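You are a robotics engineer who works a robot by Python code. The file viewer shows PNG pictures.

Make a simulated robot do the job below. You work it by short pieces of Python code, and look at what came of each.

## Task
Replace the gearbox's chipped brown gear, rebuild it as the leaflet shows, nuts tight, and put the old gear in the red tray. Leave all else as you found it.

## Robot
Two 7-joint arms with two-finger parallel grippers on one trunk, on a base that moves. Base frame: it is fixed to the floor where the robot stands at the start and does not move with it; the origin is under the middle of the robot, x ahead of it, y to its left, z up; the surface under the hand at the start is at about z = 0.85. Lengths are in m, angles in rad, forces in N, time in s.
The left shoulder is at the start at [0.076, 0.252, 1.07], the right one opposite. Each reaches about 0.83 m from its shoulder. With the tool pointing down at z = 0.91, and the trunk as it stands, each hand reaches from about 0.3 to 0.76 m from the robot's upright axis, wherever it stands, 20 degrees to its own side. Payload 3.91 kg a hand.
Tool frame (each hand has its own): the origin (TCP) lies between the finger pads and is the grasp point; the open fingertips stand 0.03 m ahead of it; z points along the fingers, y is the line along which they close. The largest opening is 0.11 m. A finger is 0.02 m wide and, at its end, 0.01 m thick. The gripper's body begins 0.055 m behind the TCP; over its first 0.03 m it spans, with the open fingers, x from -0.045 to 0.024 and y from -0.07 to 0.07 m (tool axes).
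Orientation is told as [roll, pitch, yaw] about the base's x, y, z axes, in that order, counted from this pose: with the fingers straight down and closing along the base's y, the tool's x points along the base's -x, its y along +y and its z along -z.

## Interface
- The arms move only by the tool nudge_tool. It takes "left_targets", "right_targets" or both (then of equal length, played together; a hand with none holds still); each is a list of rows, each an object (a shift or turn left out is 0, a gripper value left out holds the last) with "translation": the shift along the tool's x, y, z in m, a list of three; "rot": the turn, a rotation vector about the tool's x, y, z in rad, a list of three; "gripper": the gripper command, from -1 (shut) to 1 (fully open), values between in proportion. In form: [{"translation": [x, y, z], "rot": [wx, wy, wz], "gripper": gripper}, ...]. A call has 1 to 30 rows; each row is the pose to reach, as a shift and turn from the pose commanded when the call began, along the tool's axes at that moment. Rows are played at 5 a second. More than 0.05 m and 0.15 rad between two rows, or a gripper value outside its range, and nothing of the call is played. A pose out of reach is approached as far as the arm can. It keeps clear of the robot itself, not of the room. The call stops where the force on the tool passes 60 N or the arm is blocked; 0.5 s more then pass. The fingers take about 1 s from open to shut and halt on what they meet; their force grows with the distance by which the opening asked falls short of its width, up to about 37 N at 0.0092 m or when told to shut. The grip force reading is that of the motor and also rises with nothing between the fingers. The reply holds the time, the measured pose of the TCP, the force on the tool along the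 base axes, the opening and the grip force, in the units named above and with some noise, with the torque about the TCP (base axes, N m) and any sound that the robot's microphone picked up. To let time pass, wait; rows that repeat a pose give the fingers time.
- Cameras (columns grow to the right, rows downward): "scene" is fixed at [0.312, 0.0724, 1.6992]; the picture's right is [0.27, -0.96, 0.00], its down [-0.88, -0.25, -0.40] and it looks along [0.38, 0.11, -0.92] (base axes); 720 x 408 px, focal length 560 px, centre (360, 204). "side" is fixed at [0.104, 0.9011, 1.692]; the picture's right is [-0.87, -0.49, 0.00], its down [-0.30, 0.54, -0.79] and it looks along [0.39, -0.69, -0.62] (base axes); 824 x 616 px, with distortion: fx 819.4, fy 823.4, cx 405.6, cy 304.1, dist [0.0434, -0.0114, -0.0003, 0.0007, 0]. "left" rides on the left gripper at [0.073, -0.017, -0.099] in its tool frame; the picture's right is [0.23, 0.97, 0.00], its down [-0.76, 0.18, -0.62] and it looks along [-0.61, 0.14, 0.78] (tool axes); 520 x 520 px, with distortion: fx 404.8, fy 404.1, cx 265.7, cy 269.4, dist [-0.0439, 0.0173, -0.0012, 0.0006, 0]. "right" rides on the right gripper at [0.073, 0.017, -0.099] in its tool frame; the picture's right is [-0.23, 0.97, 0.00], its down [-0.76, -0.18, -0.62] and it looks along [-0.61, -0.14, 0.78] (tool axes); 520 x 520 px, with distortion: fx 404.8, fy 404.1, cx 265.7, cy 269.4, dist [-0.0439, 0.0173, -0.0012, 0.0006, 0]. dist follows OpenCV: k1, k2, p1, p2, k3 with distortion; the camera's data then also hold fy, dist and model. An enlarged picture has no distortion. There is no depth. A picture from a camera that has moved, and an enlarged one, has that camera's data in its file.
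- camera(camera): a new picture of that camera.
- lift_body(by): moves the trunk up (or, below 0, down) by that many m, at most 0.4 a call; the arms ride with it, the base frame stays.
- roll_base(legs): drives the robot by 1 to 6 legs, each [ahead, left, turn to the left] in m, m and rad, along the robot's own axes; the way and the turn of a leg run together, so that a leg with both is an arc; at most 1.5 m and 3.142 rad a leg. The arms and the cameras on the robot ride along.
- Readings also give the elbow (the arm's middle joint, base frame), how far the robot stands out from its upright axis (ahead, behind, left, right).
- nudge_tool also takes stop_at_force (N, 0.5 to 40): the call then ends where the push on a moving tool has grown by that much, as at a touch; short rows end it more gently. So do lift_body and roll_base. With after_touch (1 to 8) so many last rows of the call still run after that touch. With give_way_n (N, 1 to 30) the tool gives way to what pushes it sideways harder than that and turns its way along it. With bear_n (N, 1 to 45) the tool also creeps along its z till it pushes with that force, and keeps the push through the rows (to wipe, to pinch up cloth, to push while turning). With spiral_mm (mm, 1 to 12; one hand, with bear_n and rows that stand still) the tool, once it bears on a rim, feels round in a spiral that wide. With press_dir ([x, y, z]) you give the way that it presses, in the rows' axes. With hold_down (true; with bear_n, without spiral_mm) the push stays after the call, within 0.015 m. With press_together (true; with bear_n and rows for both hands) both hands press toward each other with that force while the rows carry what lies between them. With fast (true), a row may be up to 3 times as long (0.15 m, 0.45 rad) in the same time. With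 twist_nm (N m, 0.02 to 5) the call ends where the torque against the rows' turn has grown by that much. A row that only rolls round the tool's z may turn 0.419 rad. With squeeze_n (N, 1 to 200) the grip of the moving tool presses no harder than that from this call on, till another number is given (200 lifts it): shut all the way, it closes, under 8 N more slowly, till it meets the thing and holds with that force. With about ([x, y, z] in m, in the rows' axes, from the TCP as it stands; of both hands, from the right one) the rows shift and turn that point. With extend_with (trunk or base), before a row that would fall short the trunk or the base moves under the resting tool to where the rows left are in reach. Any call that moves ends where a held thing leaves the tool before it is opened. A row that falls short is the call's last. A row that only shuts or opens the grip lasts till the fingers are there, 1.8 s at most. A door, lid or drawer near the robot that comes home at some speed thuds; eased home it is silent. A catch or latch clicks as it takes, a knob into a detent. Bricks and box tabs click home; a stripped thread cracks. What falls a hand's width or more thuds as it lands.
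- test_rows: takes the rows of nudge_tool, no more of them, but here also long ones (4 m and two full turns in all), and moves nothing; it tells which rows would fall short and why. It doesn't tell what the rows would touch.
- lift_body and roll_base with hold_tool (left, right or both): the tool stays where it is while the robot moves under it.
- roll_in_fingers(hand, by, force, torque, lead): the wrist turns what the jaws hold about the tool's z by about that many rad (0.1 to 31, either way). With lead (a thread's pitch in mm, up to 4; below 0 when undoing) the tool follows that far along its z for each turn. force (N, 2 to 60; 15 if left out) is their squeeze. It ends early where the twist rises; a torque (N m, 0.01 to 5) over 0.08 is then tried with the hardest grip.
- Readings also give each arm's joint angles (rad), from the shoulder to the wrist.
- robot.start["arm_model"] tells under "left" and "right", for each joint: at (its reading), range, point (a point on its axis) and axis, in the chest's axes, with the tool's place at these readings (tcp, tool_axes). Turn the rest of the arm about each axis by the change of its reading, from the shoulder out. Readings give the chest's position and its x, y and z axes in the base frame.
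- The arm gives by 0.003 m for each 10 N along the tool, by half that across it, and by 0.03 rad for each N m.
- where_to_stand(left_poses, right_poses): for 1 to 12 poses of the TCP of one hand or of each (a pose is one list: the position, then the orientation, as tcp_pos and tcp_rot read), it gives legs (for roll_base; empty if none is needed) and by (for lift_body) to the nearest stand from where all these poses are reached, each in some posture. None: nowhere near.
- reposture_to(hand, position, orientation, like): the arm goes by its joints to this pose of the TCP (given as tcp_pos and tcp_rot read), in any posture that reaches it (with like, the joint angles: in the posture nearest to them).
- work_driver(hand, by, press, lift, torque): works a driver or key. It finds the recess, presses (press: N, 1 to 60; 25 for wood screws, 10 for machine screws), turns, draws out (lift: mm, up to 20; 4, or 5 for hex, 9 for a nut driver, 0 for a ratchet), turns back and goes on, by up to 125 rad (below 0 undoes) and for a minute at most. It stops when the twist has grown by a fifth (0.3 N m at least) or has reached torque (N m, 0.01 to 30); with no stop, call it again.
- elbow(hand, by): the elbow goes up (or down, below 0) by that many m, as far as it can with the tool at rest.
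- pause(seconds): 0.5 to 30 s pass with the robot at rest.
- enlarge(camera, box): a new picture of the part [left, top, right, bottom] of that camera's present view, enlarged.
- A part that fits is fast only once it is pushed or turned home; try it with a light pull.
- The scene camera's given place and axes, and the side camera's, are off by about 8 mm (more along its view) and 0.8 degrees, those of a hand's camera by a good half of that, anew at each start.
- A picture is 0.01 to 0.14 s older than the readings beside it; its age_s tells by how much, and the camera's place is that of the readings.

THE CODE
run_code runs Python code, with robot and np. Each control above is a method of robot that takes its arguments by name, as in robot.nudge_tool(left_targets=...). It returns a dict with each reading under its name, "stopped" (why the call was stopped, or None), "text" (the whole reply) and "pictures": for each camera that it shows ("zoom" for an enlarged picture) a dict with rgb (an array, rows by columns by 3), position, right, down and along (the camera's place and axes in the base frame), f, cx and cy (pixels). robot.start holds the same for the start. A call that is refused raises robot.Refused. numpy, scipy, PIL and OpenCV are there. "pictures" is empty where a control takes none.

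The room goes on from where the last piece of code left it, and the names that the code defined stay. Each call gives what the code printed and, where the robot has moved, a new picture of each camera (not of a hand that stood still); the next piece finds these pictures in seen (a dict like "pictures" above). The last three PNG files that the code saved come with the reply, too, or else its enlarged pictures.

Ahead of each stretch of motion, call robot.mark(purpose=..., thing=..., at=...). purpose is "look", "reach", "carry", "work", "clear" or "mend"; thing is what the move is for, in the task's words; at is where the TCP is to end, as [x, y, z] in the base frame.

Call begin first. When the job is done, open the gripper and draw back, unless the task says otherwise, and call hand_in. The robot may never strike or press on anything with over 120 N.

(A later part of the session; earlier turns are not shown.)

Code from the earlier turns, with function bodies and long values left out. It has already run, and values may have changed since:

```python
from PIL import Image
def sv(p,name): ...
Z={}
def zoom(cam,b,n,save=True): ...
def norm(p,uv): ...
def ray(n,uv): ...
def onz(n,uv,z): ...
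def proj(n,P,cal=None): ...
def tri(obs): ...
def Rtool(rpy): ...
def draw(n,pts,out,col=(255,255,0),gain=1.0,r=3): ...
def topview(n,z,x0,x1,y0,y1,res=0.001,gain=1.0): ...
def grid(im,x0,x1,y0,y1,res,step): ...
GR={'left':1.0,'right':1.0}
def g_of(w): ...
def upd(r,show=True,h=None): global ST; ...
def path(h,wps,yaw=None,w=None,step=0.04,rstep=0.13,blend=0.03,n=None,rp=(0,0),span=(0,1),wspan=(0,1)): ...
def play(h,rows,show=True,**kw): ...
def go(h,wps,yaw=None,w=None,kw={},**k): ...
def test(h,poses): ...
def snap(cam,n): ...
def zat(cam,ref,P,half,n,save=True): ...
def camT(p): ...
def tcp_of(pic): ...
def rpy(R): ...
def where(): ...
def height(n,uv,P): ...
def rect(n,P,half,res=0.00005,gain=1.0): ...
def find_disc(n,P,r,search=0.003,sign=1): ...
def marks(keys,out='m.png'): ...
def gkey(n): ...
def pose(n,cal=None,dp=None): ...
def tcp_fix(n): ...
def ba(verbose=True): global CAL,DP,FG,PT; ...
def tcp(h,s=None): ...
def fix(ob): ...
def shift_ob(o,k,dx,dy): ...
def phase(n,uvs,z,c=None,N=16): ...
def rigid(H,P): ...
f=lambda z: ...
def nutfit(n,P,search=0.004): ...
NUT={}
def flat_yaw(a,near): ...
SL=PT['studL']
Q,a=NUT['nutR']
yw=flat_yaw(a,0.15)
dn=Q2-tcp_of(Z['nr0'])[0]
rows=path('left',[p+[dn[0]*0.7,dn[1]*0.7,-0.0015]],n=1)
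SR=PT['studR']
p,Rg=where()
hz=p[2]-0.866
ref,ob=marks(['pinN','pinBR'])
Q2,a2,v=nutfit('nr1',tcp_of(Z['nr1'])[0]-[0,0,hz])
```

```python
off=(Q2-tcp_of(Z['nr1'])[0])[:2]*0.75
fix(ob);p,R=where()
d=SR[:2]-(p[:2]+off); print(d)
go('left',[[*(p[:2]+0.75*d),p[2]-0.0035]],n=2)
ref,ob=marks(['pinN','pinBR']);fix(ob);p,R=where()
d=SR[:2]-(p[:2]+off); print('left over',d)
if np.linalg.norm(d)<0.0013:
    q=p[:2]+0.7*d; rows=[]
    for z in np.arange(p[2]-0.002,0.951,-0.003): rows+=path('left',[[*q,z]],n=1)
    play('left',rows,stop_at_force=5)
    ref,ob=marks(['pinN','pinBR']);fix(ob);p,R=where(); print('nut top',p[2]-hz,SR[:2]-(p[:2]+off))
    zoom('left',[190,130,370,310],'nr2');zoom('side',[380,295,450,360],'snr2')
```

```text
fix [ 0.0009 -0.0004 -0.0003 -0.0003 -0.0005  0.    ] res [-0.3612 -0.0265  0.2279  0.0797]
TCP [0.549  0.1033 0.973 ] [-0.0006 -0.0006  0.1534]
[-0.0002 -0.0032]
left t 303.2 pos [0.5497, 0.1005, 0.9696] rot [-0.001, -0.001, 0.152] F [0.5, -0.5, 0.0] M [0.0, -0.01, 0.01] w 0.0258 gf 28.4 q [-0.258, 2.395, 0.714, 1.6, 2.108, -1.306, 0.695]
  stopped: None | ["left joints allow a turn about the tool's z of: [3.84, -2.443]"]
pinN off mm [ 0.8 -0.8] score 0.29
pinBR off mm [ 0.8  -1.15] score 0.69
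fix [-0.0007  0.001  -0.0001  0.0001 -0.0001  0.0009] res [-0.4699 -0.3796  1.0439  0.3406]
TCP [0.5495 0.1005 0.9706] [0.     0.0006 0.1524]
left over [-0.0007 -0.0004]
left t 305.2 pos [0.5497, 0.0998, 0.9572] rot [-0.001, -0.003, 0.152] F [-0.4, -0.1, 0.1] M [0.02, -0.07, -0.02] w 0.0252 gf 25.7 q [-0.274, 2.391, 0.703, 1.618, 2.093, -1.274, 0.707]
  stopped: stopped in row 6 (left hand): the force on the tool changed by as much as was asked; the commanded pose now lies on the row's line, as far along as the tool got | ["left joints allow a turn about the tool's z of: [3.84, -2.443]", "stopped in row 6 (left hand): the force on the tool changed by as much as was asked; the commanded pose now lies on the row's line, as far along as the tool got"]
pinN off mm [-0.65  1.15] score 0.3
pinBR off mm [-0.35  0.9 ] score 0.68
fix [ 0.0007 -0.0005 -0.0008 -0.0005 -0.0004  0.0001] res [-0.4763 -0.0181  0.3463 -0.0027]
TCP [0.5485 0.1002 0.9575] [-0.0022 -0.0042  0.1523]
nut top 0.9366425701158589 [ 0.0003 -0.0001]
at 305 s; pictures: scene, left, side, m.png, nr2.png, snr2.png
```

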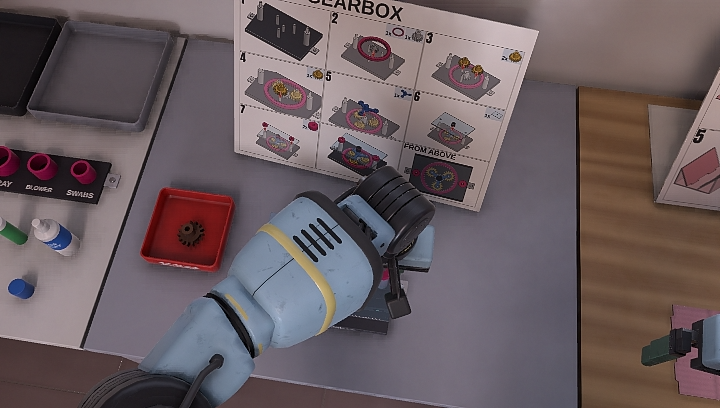

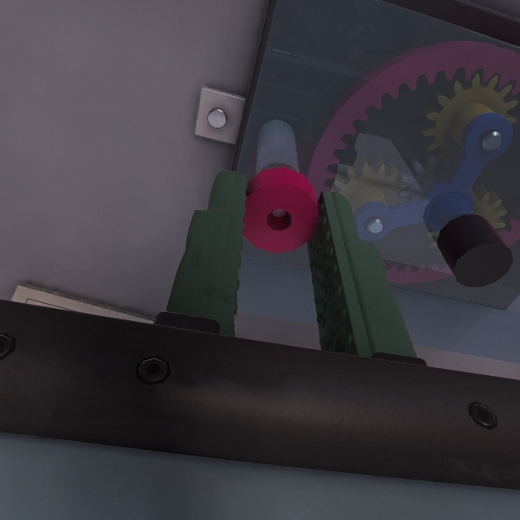

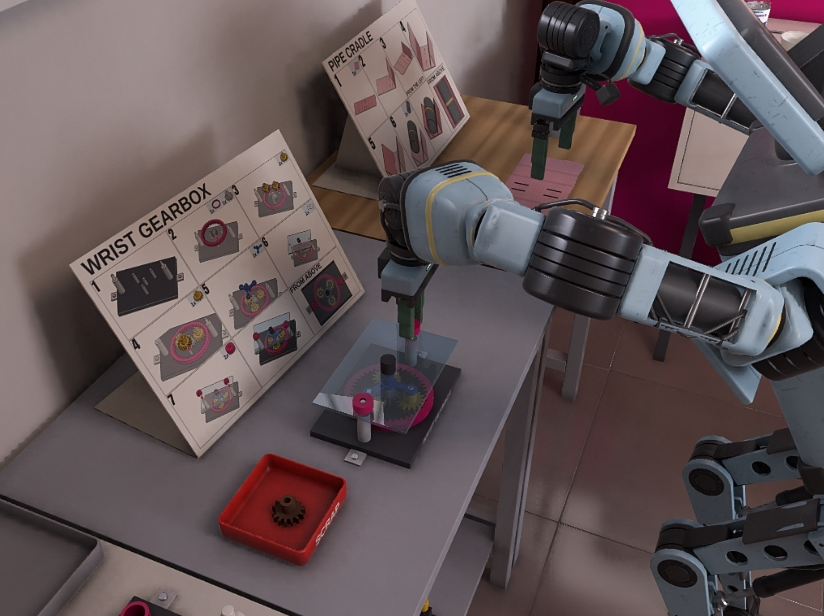

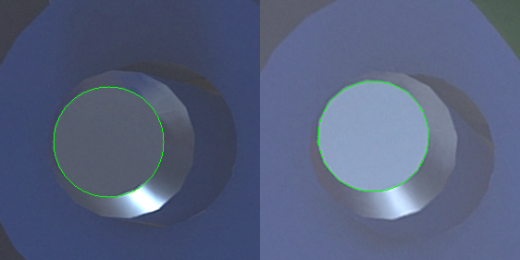

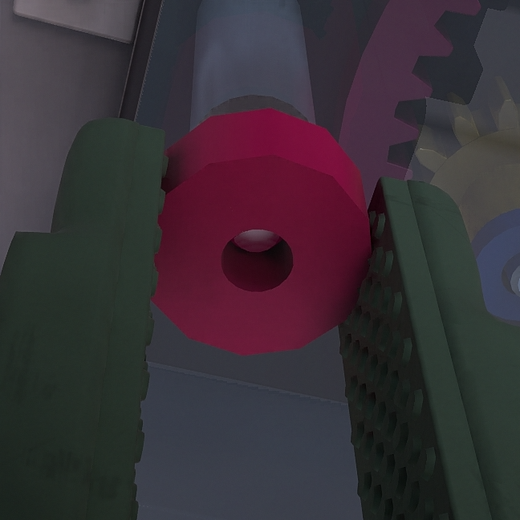

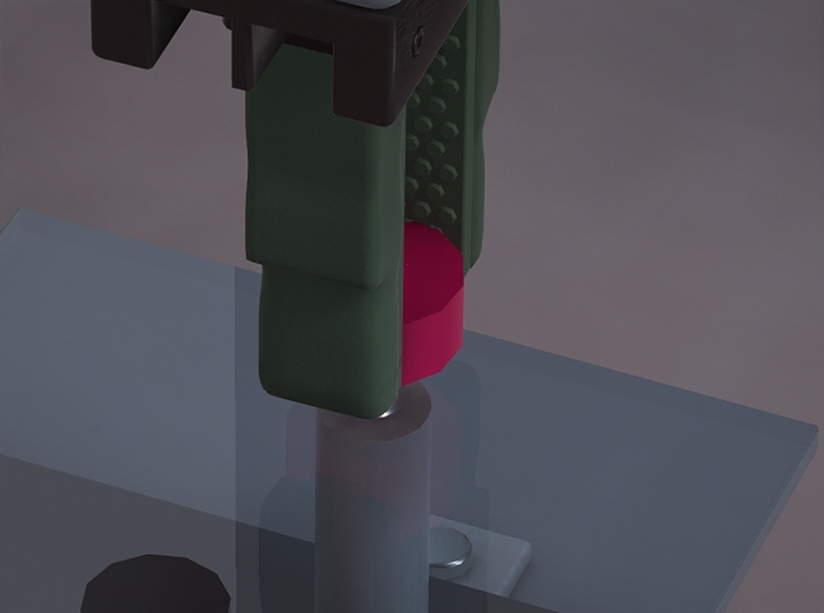

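```python
robot.mark(purpose='work',thing='right nut',at=[SR[0],SR[1],0.952])
r=upd(robot.roll_in_fingers(hand='left',by=31,force=20,torque=0.5,lead=1.25),h='left')
where()
zoom('left',[190,130,370,310],'nr3');zoom('side',[380,295,450,360],'snr3',False)
Image.fromarray(np.hstack([Z['s8']['rgb'][150:600,150:650],Z['snr3']['rgb'][150:600,150:650]]).astype(np.uint8)).save('a.png')
```

```text
left t 373.7 pos [0.5494, 0.1, 0.9509] rot [0.0, -0.007, -0.365] F [0.8, 0.6, 0.0] M [-0.03, -0.01, 0.01] w 0.0399 gf 0.0 q [-0.244, 2.423, 0.63, 1.625, 2.136, -1.216, 0.168]
  stopped: the twist at the wrist rose to the torque asked for | ['fingers rolled: 26.599', 'strokes: 12', 'stopped: the twist at the wrist rose to the torque asked for']
TCP [0.5486 0.0997 0.951 ] [-0.0004 -0.008  -0.3651]
at 374 s; pictures: scene, left, side, nr3.png, a.png
```

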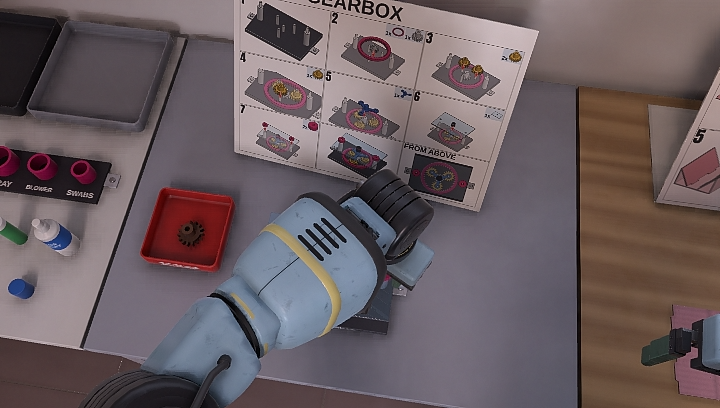

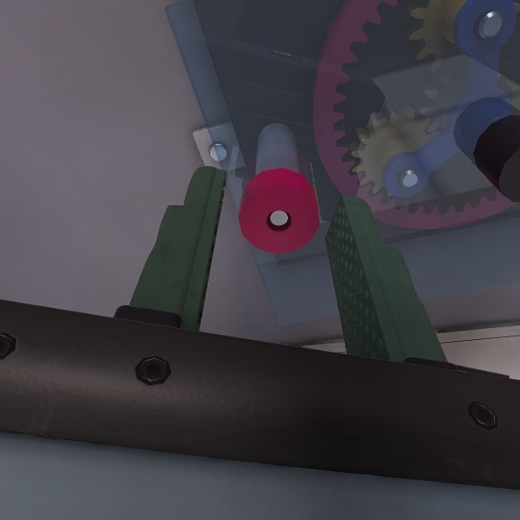

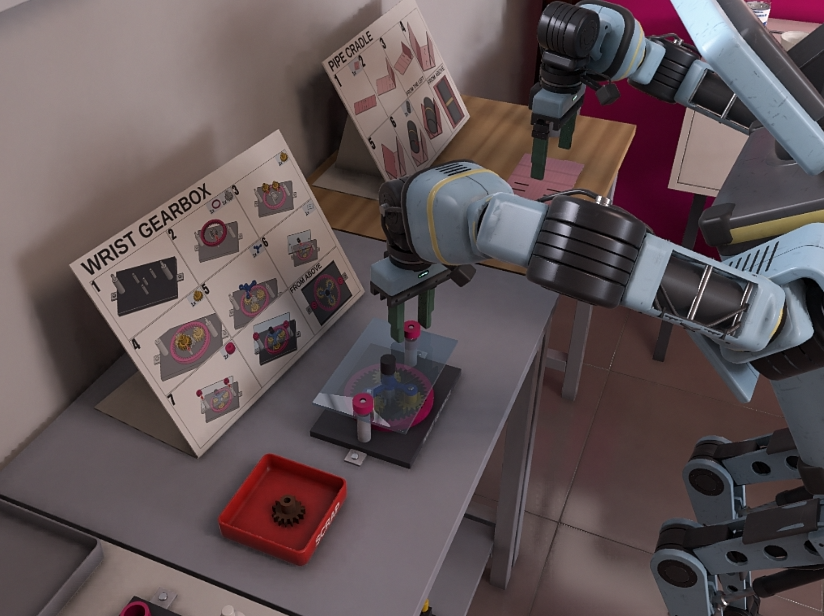

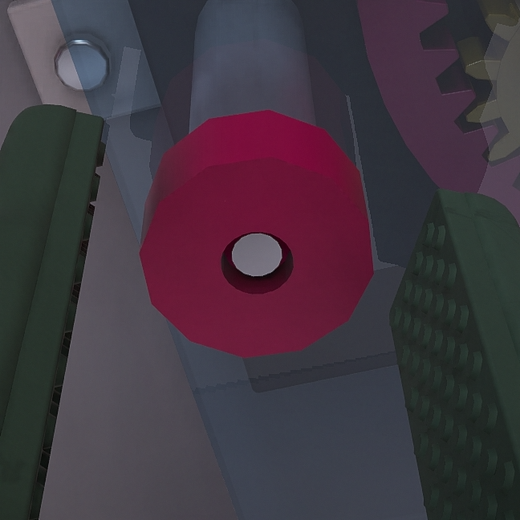

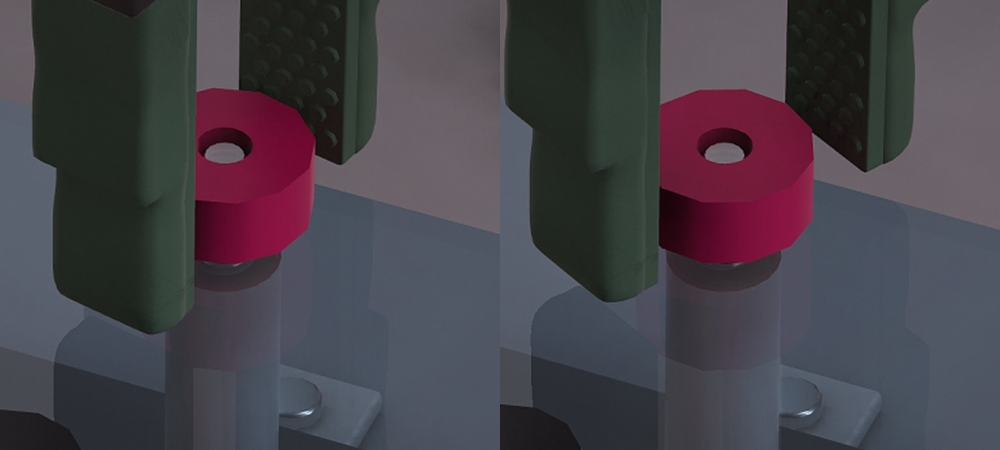

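```python
GR['left']=g_of(0.040)
robot.mark(purpose='clear',thing='gearbox',at=[0.41,0.33,1.085])
p,_=tcp('left')
go('left',[[p[0],p[1],1.03],[0.41,0.33,1.085]],yaw=0.0,w=0.11,blend=0.04,span=(0.15,1),wspan=(0.15,0.8))
zoom('scene',[235,210,425,340],'e0');zoom('side',[200,290,500,580],'e1');zoom('scene',[140,175,250,285],'e2')
```

```text
left t 376.6 pos [0.4101, 0.3298, 1.0852] rot [-0.001, 0.004, 0.002] F [0.4, -0.1, -0.1] M [0.0, 0.01, -0.04] w 0.1098 gf 0.1 q [0.445, 1.906, 0.403, 1.543, 1.908, -1.852, 0.11]
  stopped: None | ["left joints allow a turn about the tool's z of: [3.142, -3.316]"]
at 377 s; pictures: scene, left, side, e0.png, e1.png, e2.png
```

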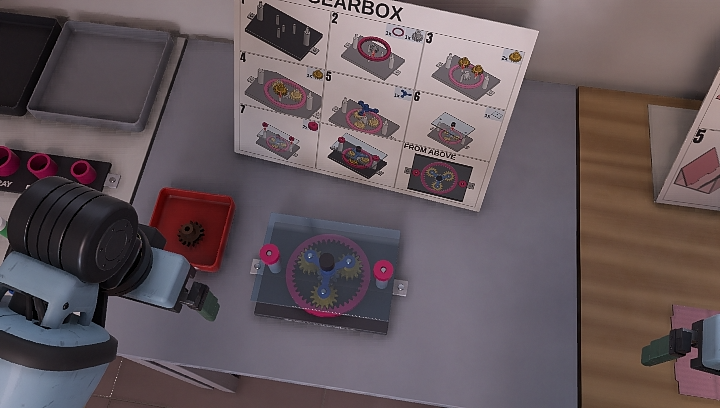

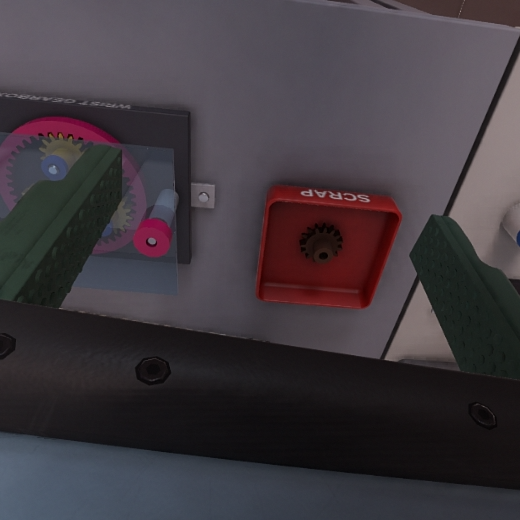

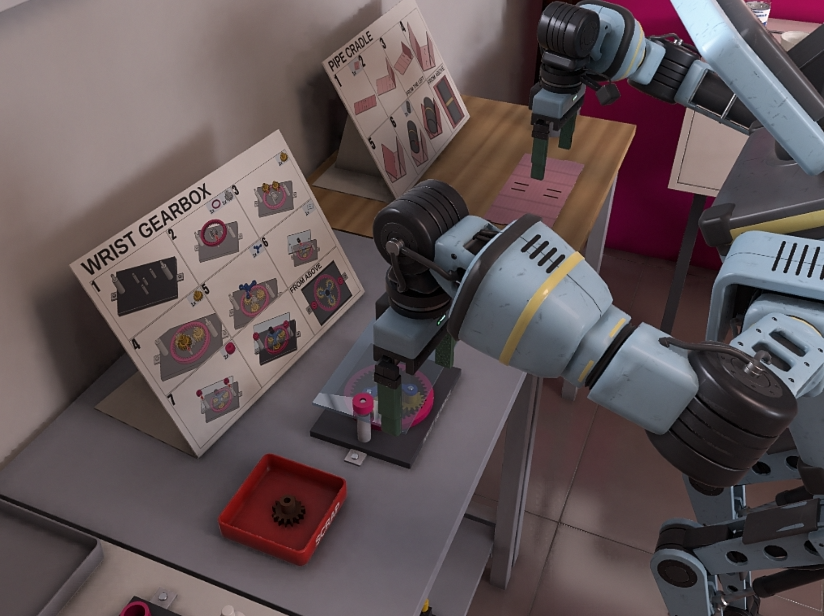

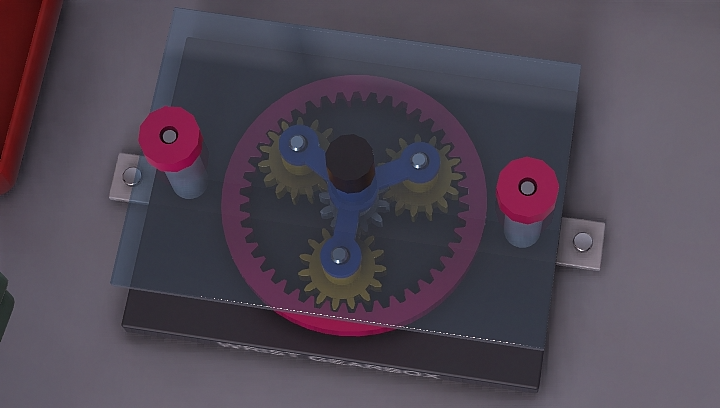

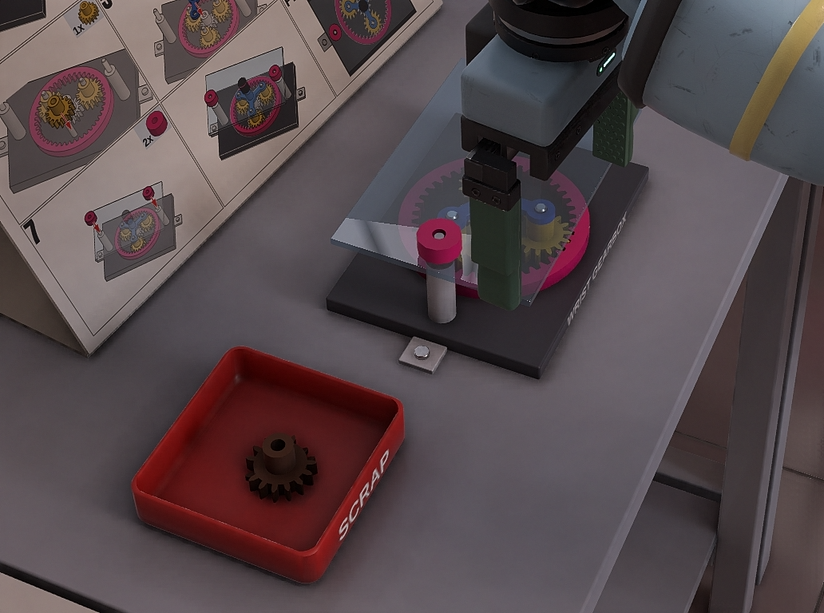

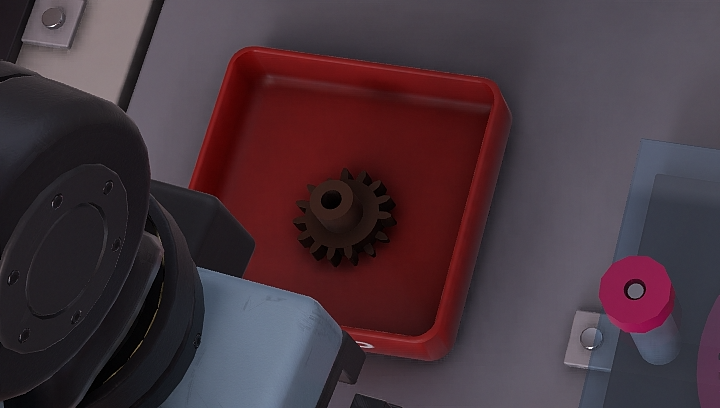

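Request:
hand_in()

```text
Handed in.
```

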